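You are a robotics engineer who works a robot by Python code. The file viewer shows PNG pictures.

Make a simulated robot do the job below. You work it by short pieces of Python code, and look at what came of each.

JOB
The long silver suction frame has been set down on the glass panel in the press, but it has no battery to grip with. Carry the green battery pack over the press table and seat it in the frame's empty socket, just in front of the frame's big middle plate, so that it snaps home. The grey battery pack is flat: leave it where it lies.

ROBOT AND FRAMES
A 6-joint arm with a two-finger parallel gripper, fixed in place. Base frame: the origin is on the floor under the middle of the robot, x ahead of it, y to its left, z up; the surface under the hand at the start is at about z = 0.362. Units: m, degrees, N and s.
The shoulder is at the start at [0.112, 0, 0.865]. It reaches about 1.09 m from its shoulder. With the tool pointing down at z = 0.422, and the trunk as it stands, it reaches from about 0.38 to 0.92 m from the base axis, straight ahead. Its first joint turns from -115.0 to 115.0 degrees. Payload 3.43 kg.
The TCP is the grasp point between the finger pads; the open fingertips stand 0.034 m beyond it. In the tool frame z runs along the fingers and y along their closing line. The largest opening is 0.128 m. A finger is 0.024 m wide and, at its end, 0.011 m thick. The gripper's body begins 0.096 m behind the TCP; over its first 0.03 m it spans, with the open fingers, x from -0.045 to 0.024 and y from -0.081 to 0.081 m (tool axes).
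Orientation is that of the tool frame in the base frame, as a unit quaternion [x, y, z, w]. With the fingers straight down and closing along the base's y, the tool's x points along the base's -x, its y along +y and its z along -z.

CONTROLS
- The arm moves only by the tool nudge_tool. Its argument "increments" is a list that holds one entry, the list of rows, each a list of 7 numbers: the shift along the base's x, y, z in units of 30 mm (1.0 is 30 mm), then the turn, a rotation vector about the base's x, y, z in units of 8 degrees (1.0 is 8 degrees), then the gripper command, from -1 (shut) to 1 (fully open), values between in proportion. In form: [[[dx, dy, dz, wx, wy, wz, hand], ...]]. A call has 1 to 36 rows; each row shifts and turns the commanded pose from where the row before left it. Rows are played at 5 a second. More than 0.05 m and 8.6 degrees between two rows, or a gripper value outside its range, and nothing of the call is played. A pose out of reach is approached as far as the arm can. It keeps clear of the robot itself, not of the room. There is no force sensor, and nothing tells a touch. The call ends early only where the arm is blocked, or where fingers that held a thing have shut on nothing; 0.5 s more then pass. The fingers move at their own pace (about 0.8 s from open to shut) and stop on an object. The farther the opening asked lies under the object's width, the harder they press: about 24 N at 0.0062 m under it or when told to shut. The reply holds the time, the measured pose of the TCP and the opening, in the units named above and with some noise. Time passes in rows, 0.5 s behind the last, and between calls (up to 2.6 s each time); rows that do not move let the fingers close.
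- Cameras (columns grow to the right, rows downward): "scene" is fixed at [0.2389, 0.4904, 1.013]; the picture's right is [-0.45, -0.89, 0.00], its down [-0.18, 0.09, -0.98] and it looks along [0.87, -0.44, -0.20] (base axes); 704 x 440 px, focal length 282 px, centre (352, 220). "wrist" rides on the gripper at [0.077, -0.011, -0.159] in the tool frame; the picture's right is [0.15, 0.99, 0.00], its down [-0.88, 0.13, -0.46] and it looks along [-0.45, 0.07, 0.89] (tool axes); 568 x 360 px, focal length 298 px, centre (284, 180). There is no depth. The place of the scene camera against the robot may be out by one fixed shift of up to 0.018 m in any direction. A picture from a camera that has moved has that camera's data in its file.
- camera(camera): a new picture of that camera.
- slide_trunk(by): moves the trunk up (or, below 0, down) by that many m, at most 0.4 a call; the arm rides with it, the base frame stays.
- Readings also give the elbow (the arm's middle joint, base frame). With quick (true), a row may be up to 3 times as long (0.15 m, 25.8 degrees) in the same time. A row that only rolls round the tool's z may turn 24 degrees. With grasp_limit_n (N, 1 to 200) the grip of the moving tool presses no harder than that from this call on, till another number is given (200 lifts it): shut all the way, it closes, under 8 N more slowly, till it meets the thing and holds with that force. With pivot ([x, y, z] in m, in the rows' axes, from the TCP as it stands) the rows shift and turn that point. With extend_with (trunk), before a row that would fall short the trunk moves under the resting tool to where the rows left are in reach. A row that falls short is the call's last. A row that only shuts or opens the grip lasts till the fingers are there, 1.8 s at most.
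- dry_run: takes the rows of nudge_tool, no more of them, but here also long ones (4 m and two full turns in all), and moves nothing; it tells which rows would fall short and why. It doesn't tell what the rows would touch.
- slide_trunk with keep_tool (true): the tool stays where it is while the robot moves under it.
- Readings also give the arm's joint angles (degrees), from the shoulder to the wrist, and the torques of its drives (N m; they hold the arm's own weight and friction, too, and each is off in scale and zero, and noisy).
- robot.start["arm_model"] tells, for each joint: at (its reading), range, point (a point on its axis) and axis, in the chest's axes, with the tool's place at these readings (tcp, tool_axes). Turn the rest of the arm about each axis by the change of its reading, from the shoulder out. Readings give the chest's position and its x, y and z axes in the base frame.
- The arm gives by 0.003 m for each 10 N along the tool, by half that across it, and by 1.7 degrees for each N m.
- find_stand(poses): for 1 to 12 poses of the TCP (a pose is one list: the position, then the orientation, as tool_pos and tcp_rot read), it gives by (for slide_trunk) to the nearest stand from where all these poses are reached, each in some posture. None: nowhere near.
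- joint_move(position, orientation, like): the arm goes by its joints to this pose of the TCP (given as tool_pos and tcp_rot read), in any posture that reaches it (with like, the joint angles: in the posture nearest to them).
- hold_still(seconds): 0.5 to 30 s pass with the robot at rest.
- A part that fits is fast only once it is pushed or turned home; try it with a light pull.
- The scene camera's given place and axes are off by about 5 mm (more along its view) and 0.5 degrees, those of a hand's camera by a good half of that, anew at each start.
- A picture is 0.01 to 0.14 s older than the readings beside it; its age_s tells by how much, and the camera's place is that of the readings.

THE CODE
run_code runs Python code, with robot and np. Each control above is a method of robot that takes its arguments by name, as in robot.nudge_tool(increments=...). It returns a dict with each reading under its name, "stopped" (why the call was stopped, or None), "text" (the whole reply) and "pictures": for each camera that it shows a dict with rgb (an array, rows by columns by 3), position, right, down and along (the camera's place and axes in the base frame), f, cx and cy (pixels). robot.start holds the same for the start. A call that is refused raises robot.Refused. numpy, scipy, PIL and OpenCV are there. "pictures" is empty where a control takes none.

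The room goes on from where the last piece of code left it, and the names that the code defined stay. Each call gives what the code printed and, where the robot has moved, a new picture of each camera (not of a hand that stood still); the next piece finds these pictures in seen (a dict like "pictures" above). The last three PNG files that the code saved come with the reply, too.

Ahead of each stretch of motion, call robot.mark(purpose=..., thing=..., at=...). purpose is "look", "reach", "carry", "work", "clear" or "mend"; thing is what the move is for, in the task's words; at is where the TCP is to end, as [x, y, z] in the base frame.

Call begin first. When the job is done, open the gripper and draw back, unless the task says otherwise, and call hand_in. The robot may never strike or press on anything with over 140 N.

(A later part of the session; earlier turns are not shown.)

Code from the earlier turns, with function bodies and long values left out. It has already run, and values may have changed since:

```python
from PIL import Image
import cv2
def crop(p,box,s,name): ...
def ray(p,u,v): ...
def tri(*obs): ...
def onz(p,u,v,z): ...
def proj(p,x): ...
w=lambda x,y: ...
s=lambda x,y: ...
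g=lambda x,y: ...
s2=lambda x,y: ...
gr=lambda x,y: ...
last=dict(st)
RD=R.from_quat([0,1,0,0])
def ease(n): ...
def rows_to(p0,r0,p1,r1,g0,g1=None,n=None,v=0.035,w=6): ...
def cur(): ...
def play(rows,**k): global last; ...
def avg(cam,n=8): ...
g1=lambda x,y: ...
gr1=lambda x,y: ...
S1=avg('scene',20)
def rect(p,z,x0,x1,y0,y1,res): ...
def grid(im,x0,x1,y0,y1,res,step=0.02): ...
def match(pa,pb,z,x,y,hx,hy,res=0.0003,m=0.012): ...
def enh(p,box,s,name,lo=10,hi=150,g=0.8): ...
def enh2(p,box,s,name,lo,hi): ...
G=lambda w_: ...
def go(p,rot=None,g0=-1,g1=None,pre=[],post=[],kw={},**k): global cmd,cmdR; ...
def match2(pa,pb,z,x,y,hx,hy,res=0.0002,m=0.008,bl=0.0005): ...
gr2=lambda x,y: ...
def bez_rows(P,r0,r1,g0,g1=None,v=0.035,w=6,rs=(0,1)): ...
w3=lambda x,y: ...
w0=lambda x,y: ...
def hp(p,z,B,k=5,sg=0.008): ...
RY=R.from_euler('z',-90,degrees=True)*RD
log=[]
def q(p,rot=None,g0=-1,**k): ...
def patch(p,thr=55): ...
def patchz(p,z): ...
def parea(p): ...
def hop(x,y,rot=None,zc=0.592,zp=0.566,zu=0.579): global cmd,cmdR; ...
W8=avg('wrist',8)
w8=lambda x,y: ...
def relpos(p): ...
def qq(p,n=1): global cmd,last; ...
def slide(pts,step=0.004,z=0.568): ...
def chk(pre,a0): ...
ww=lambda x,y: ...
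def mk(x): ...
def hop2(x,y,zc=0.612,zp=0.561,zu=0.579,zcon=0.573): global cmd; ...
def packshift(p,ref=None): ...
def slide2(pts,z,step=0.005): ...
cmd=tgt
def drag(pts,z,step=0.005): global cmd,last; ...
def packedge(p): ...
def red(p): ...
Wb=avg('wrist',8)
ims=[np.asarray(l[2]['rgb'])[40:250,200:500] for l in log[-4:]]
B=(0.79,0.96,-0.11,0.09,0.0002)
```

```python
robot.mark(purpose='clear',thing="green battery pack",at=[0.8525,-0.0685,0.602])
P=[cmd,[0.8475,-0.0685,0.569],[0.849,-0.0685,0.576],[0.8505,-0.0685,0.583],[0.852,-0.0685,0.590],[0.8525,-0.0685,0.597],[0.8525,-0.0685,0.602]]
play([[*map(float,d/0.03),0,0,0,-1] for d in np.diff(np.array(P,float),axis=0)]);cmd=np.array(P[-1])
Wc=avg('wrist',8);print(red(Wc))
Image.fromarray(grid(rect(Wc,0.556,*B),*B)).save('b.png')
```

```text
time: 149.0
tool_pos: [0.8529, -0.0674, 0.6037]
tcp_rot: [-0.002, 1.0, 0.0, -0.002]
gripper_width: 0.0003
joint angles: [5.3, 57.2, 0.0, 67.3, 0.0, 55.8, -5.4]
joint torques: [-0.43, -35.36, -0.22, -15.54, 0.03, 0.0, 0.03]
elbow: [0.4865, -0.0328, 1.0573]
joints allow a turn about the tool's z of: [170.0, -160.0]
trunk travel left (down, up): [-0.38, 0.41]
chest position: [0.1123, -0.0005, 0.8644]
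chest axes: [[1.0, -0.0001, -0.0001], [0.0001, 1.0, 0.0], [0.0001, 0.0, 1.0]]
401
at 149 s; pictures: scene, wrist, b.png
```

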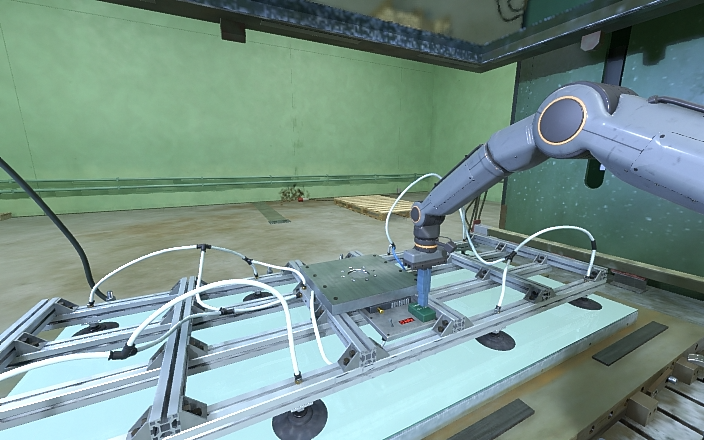

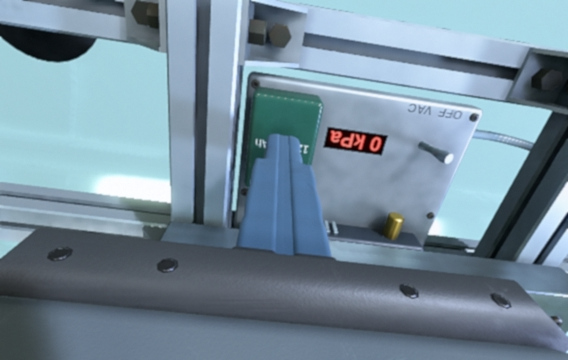

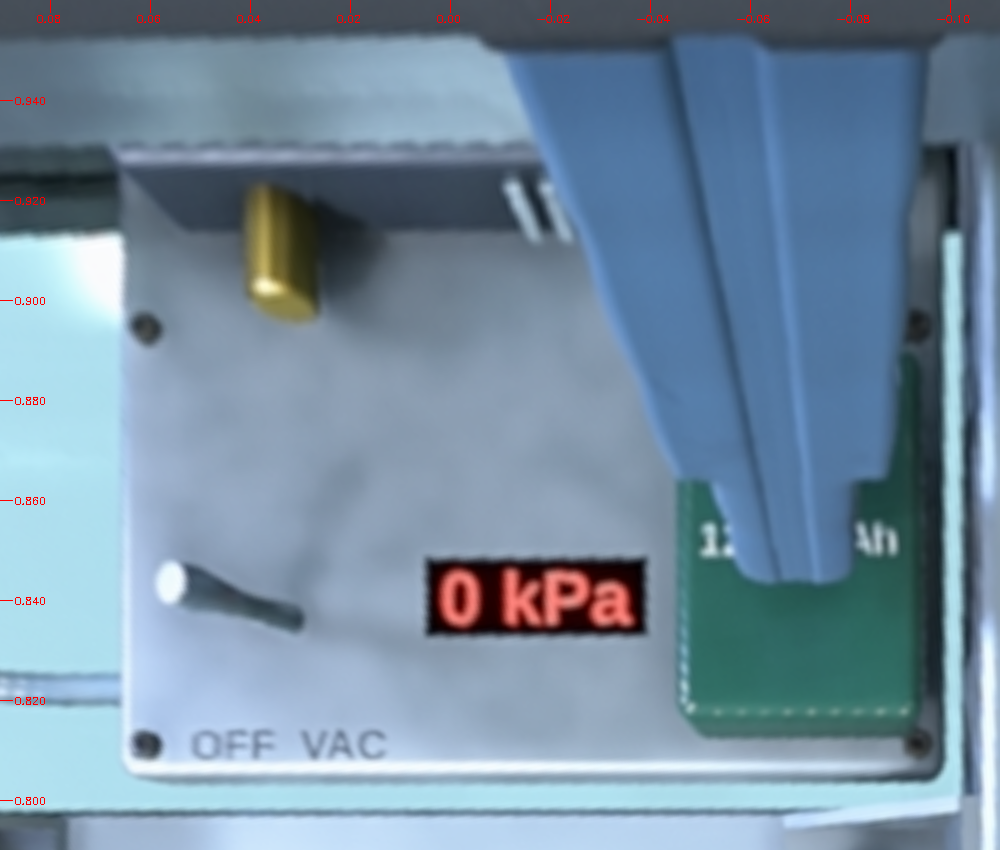

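```python
tgt=np.array([0.854,-0.068,0.577])
robot.mark(purpose='reach',thing="green battery pack",at=list(map(float,tgt)))
a=np.array([0.854,-0.068,0.604])
play(rows_to(cmd,RD,a,RY,-1,G(0.09),w=8.4)+rows_to(a,RY,tgt,RY,G(0.09),n=6));cmd=tgt;cmdR=RY
Wd=avg('wrist',6);print(red(Wd))
Image.fromarray(grid(rect(Wd,0.556,*B),*B)).save('b.png')
crop(Wd,(170,80,410,240),5,'a.png')
```

```text
time: 153.5
tool_pos: [0.8523, -0.0685, 0.5768]
tcp_rot: [0.705, 0.709, 0.001, 0.0]
gripper_width: 0.0888
joint angles: [5.3, 58.9, 0.0, 67.7, 0.0, 53.2, 84.4]
joint torques: [-0.2, -36.33, -0.14, -14.73, -0.01, -0.18, 0.02]
elbow: [0.4907, -0.0345, 1.0462]
joints allow a turn about the tool's z of: [80.0, -250.0]
trunk travel left (down, up): [-0.38, 0.41]
chest position: [0.1123, -0.0005, 0.8644]
chest axes: [[1.0, 0.0, -0.0001], [0.0, 1.0, 0.0], [0.0001, 0.0, 1.0]]
685
at 154 s; pictures: scene, wrist, b.png, a.png
```

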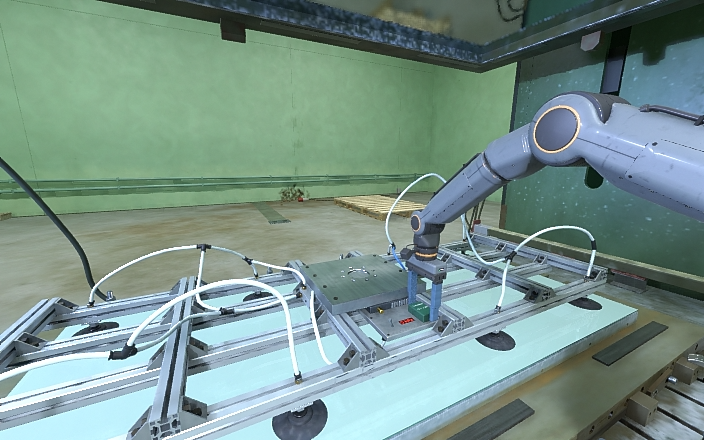

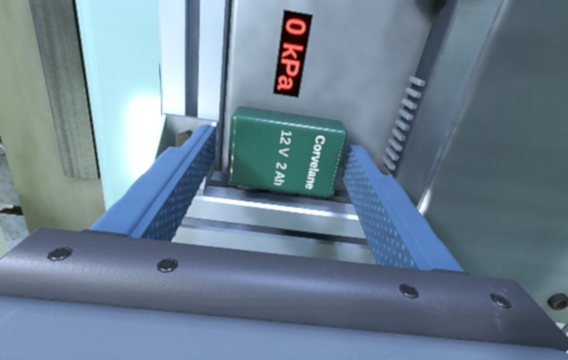

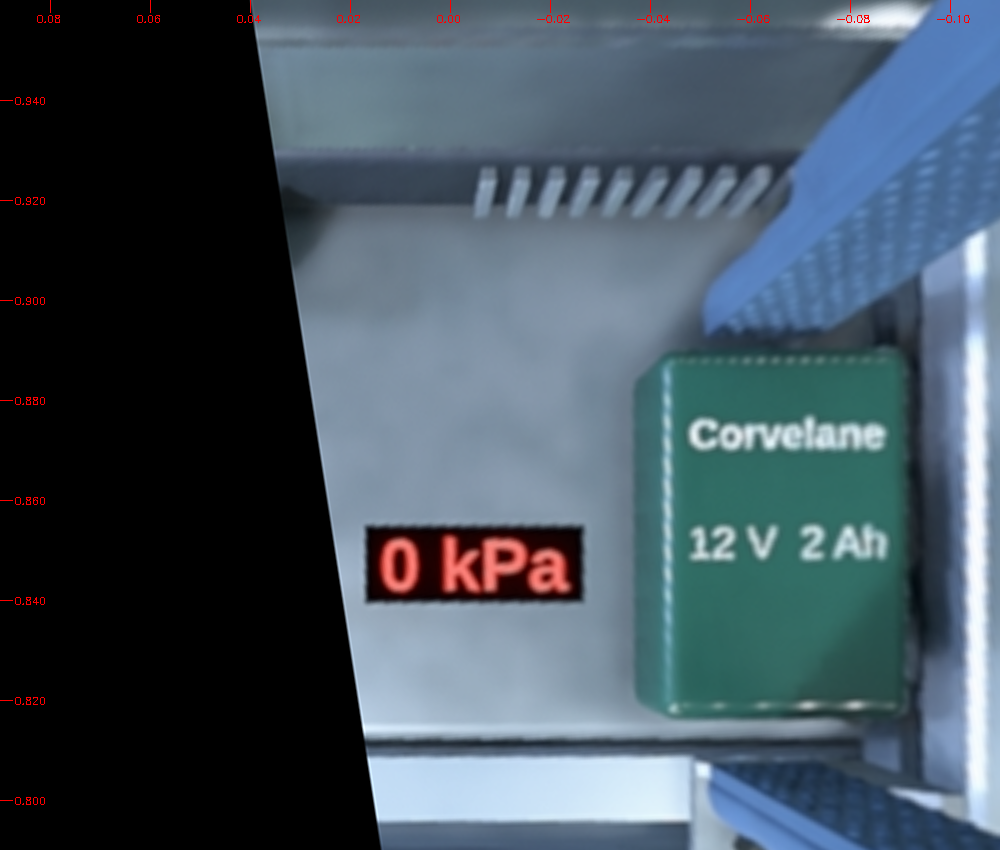

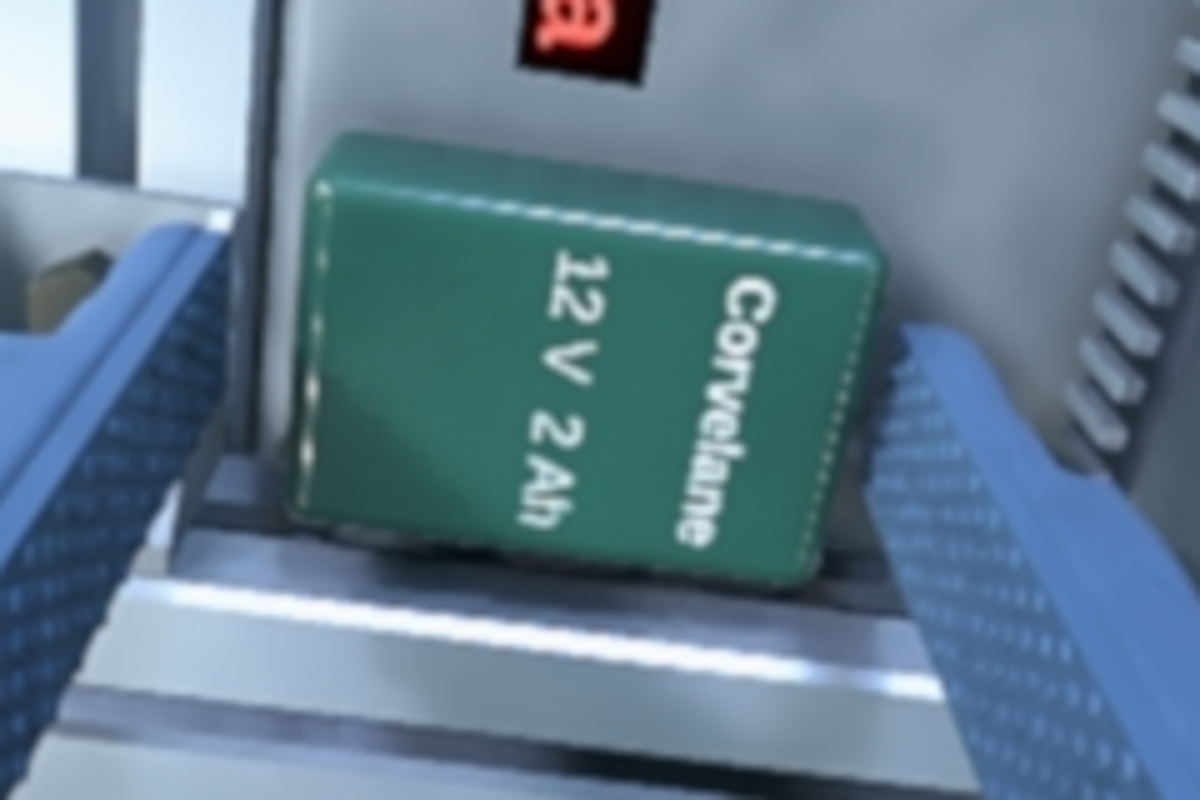

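```python
play([[0.002/0.03,0,0,0,0,0,G(0.09)],[0,0,0,0,0,0,-1]],grasp_limit_n=10);cmd=cmd+[0.002,0,0]
Wref=avg('wrist',6);PBOX=(266,125,326,196)
def scl(pa,pb):
    a=pa['rgb'][:,:,0].astype(np.float32);b=pb['rgb'][:,:,0].astype(np.float32)
    M=np.array([[1,0,265],[0,1,4]],np.float32)
    cc,M=cv2.findTransformECC(a[4:102,265:320].copy(),b,M,cv2.MOTION_AFFINE,(3,80,1e-6),None,1)
    return 'rise mm',round(float((1/M[1,1]-1)*205),2)
print(red(Wref))
robot.mark(purpose='work',thing="green battery pack",at=[0.856,-0.068,0.5805])
r=q([0.856,-0.068,0.5805],n=3);print(red(log[-1][2]),scl(Wref,log[-1][2]))
```

```text
time: 155.0
tool_pos: [0.8552, -0.0698, 0.5767]
tcp_rot: [0.705, 0.709, 0.002, 0.001]
gripper_width: 0.0749
joint angles: [5.3, 59.3, 0.0, 67.0, 0.0, 53.5, 84.4]
joint torques: [-0.41, -35.84, -0.32, -14.74, -0.05, -0.25, 0.1]
elbow: [0.4937, -0.0372, 1.044]
joints allow a turn about the tool's z of: [80.0, -250.0]
trunk travel left (down, up): [-0.38, 0.41]
chest position: [0.1123, -0.0005, 0.8645]
chest axes: [[1.0, 0.0, -0.0001], [0.0, 1.0, 0.0], [0.0001, 0.0, 1.0]]
711
[ 0.856  -0.068   0.5805] dev [-0.8 -1.8 -3.8] rot [ 0.1 -0.2  0.3] tq [-0.38, -42.56, -0.21, -17.86, 0.01, 0.71, 0.14] 0.0749 [0.01, 0.01] None
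708 ('rise mm', 0.03)
at 156 s; pictures: scene, wrist
```

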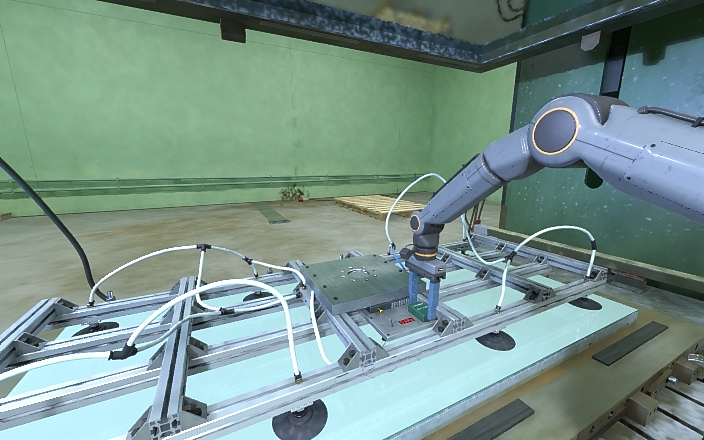

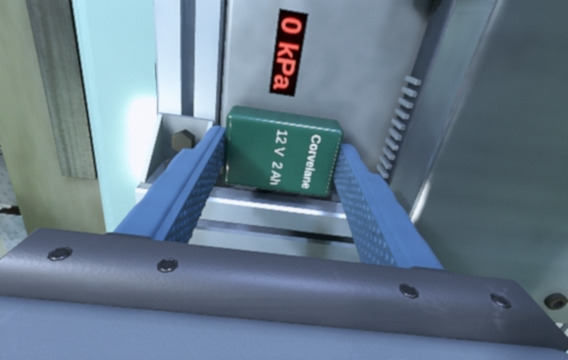

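```python
tgt=np.array([0.76,-0.05,0.80])
robot.mark(purpose='clear',thing="green battery pack",at=list(map(float,tgt)))
a=np.array([0.856,-0.068,0.577]);b=np.array([0.856,-0.068,0.65])
up=bez_rows([a,[0.856,-0.068,0.68],[0.85,-0.066,0.75],tgt],RY,RY,G(0.09),v=0.028)
zz=a[2]+np.cumsum([r_[2] for r_ in up])*0.03
for r_,z in zip(up,zz): r_[6]=float(G(0.09)+(1-G(0.09))*np.clip((z-0.67)/0.1,0,1))
play([[0,0,-0.0035/0.03,0,0,0,-1],[0,0,0,0,0,0,G(0.09)]]+up);cmd=tgt
We=avg('wrist',6);Se=avg('scene',8);print(red(We))
Image.fromarray(We['rgb']).resize((1420,900),Image.BICUBIC).save('a.png')
Image.fromarray(np.hstack([S1['rgb'][280:360,350:470],Se['rgb'][280:360,350:470]])).resize((1440,480),Image.BICUBIC).save('b.png')
print('grey expected at',proj(We,[0.532,0.16,0.386]),'| in W8',proj(W8,[0.569,0.137,0.386]))
```

```text
time: 159.4
tool_pos: [0.7591, -0.0508, 0.8015]
tcp_rot: [0.705, 0.709, 0.004, 0.002]
gripper_width: 0.1282
joint angles: [4.5, 31.2, 0.0, 85.2, 0.2, 63.2, 85.0]
joint torques: [-0.29, -27.05, -0.26, -16.62, 0.03, -0.03, 0.05]
elbow: [0.3638, -0.0201, 1.2035]
joints allow a turn about the tool's z of: [80.0, -250.0]
trunk travel left (down, up): [-0.38, 0.41]
chest position: [0.1122, -0.0005, 0.8645]
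chest axes: [[1.0, 0.0, 0.0], [0.0, 1.0, 0.0], [0.0, 0.0, 1.0]]
190
grey expected at [150.74043714 -97.77066763] | in W8 [46.48178031 44.05387712]
at 159 s; pictures: scene, wrist, a.png, b.png
```

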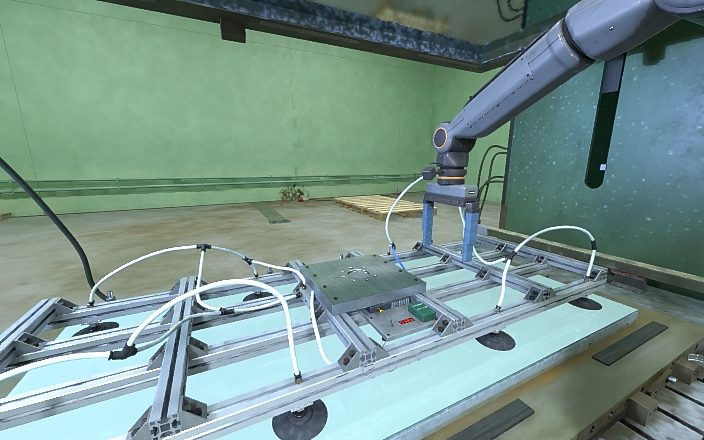

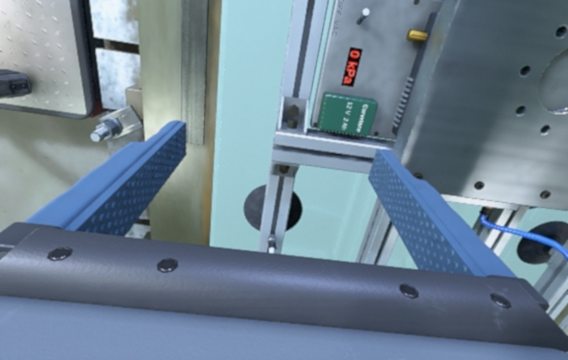

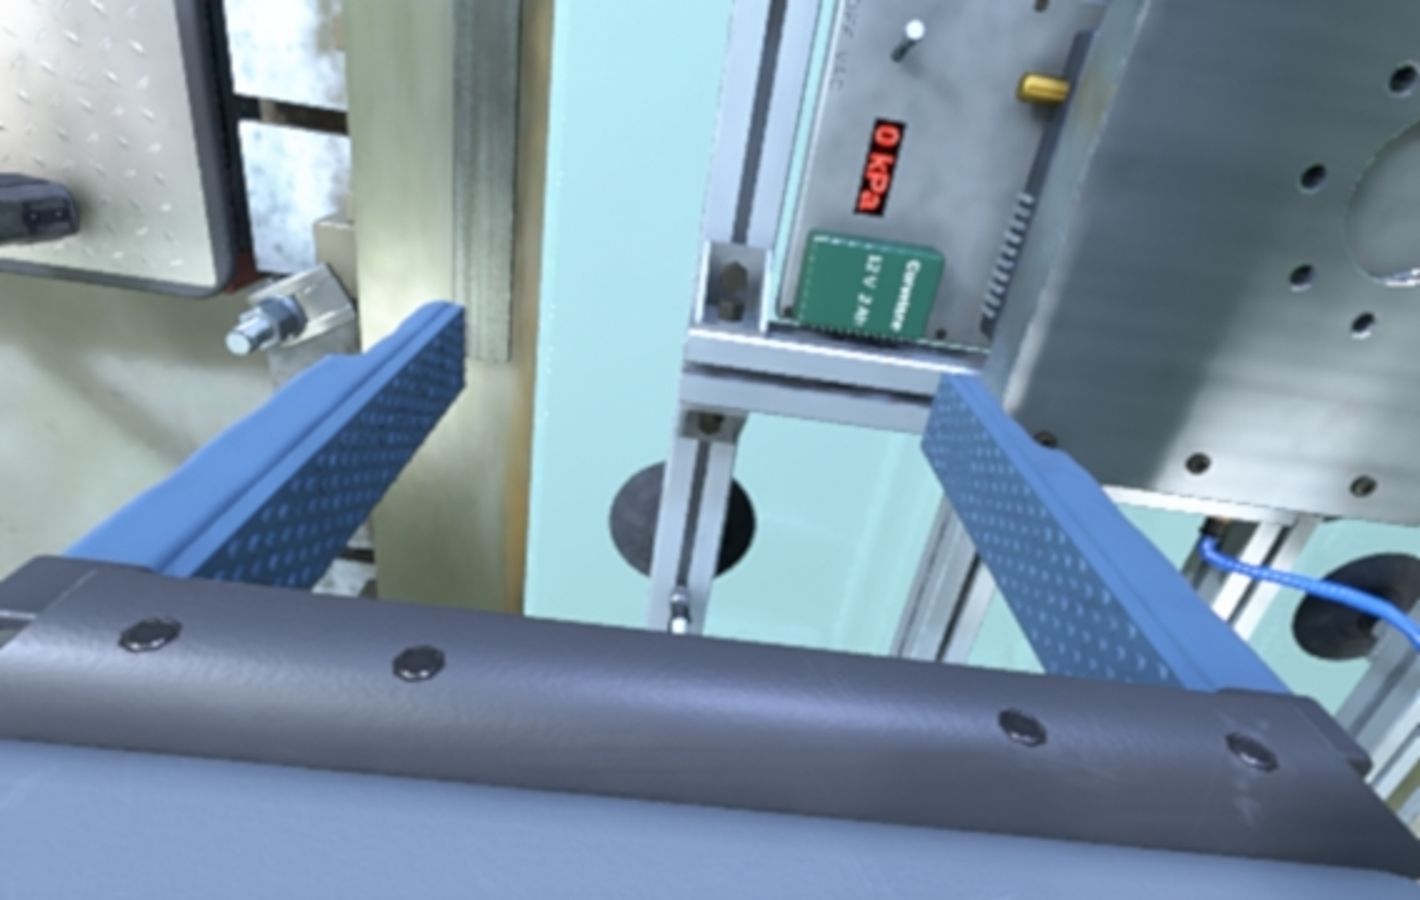

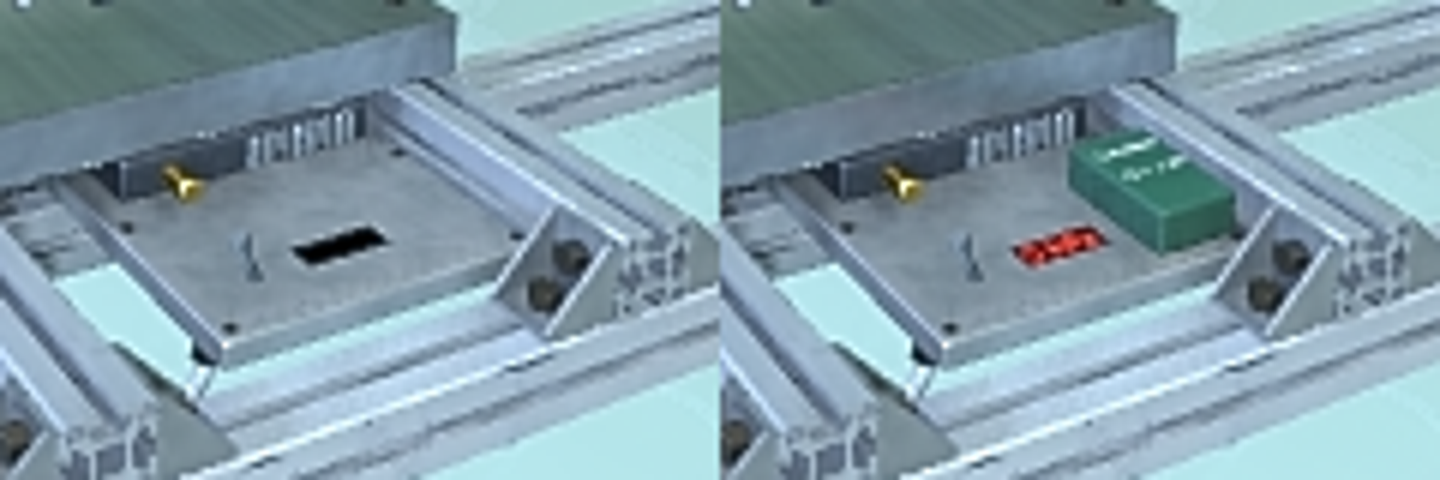

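Request:
hand_in()

```text
Handed in.
```

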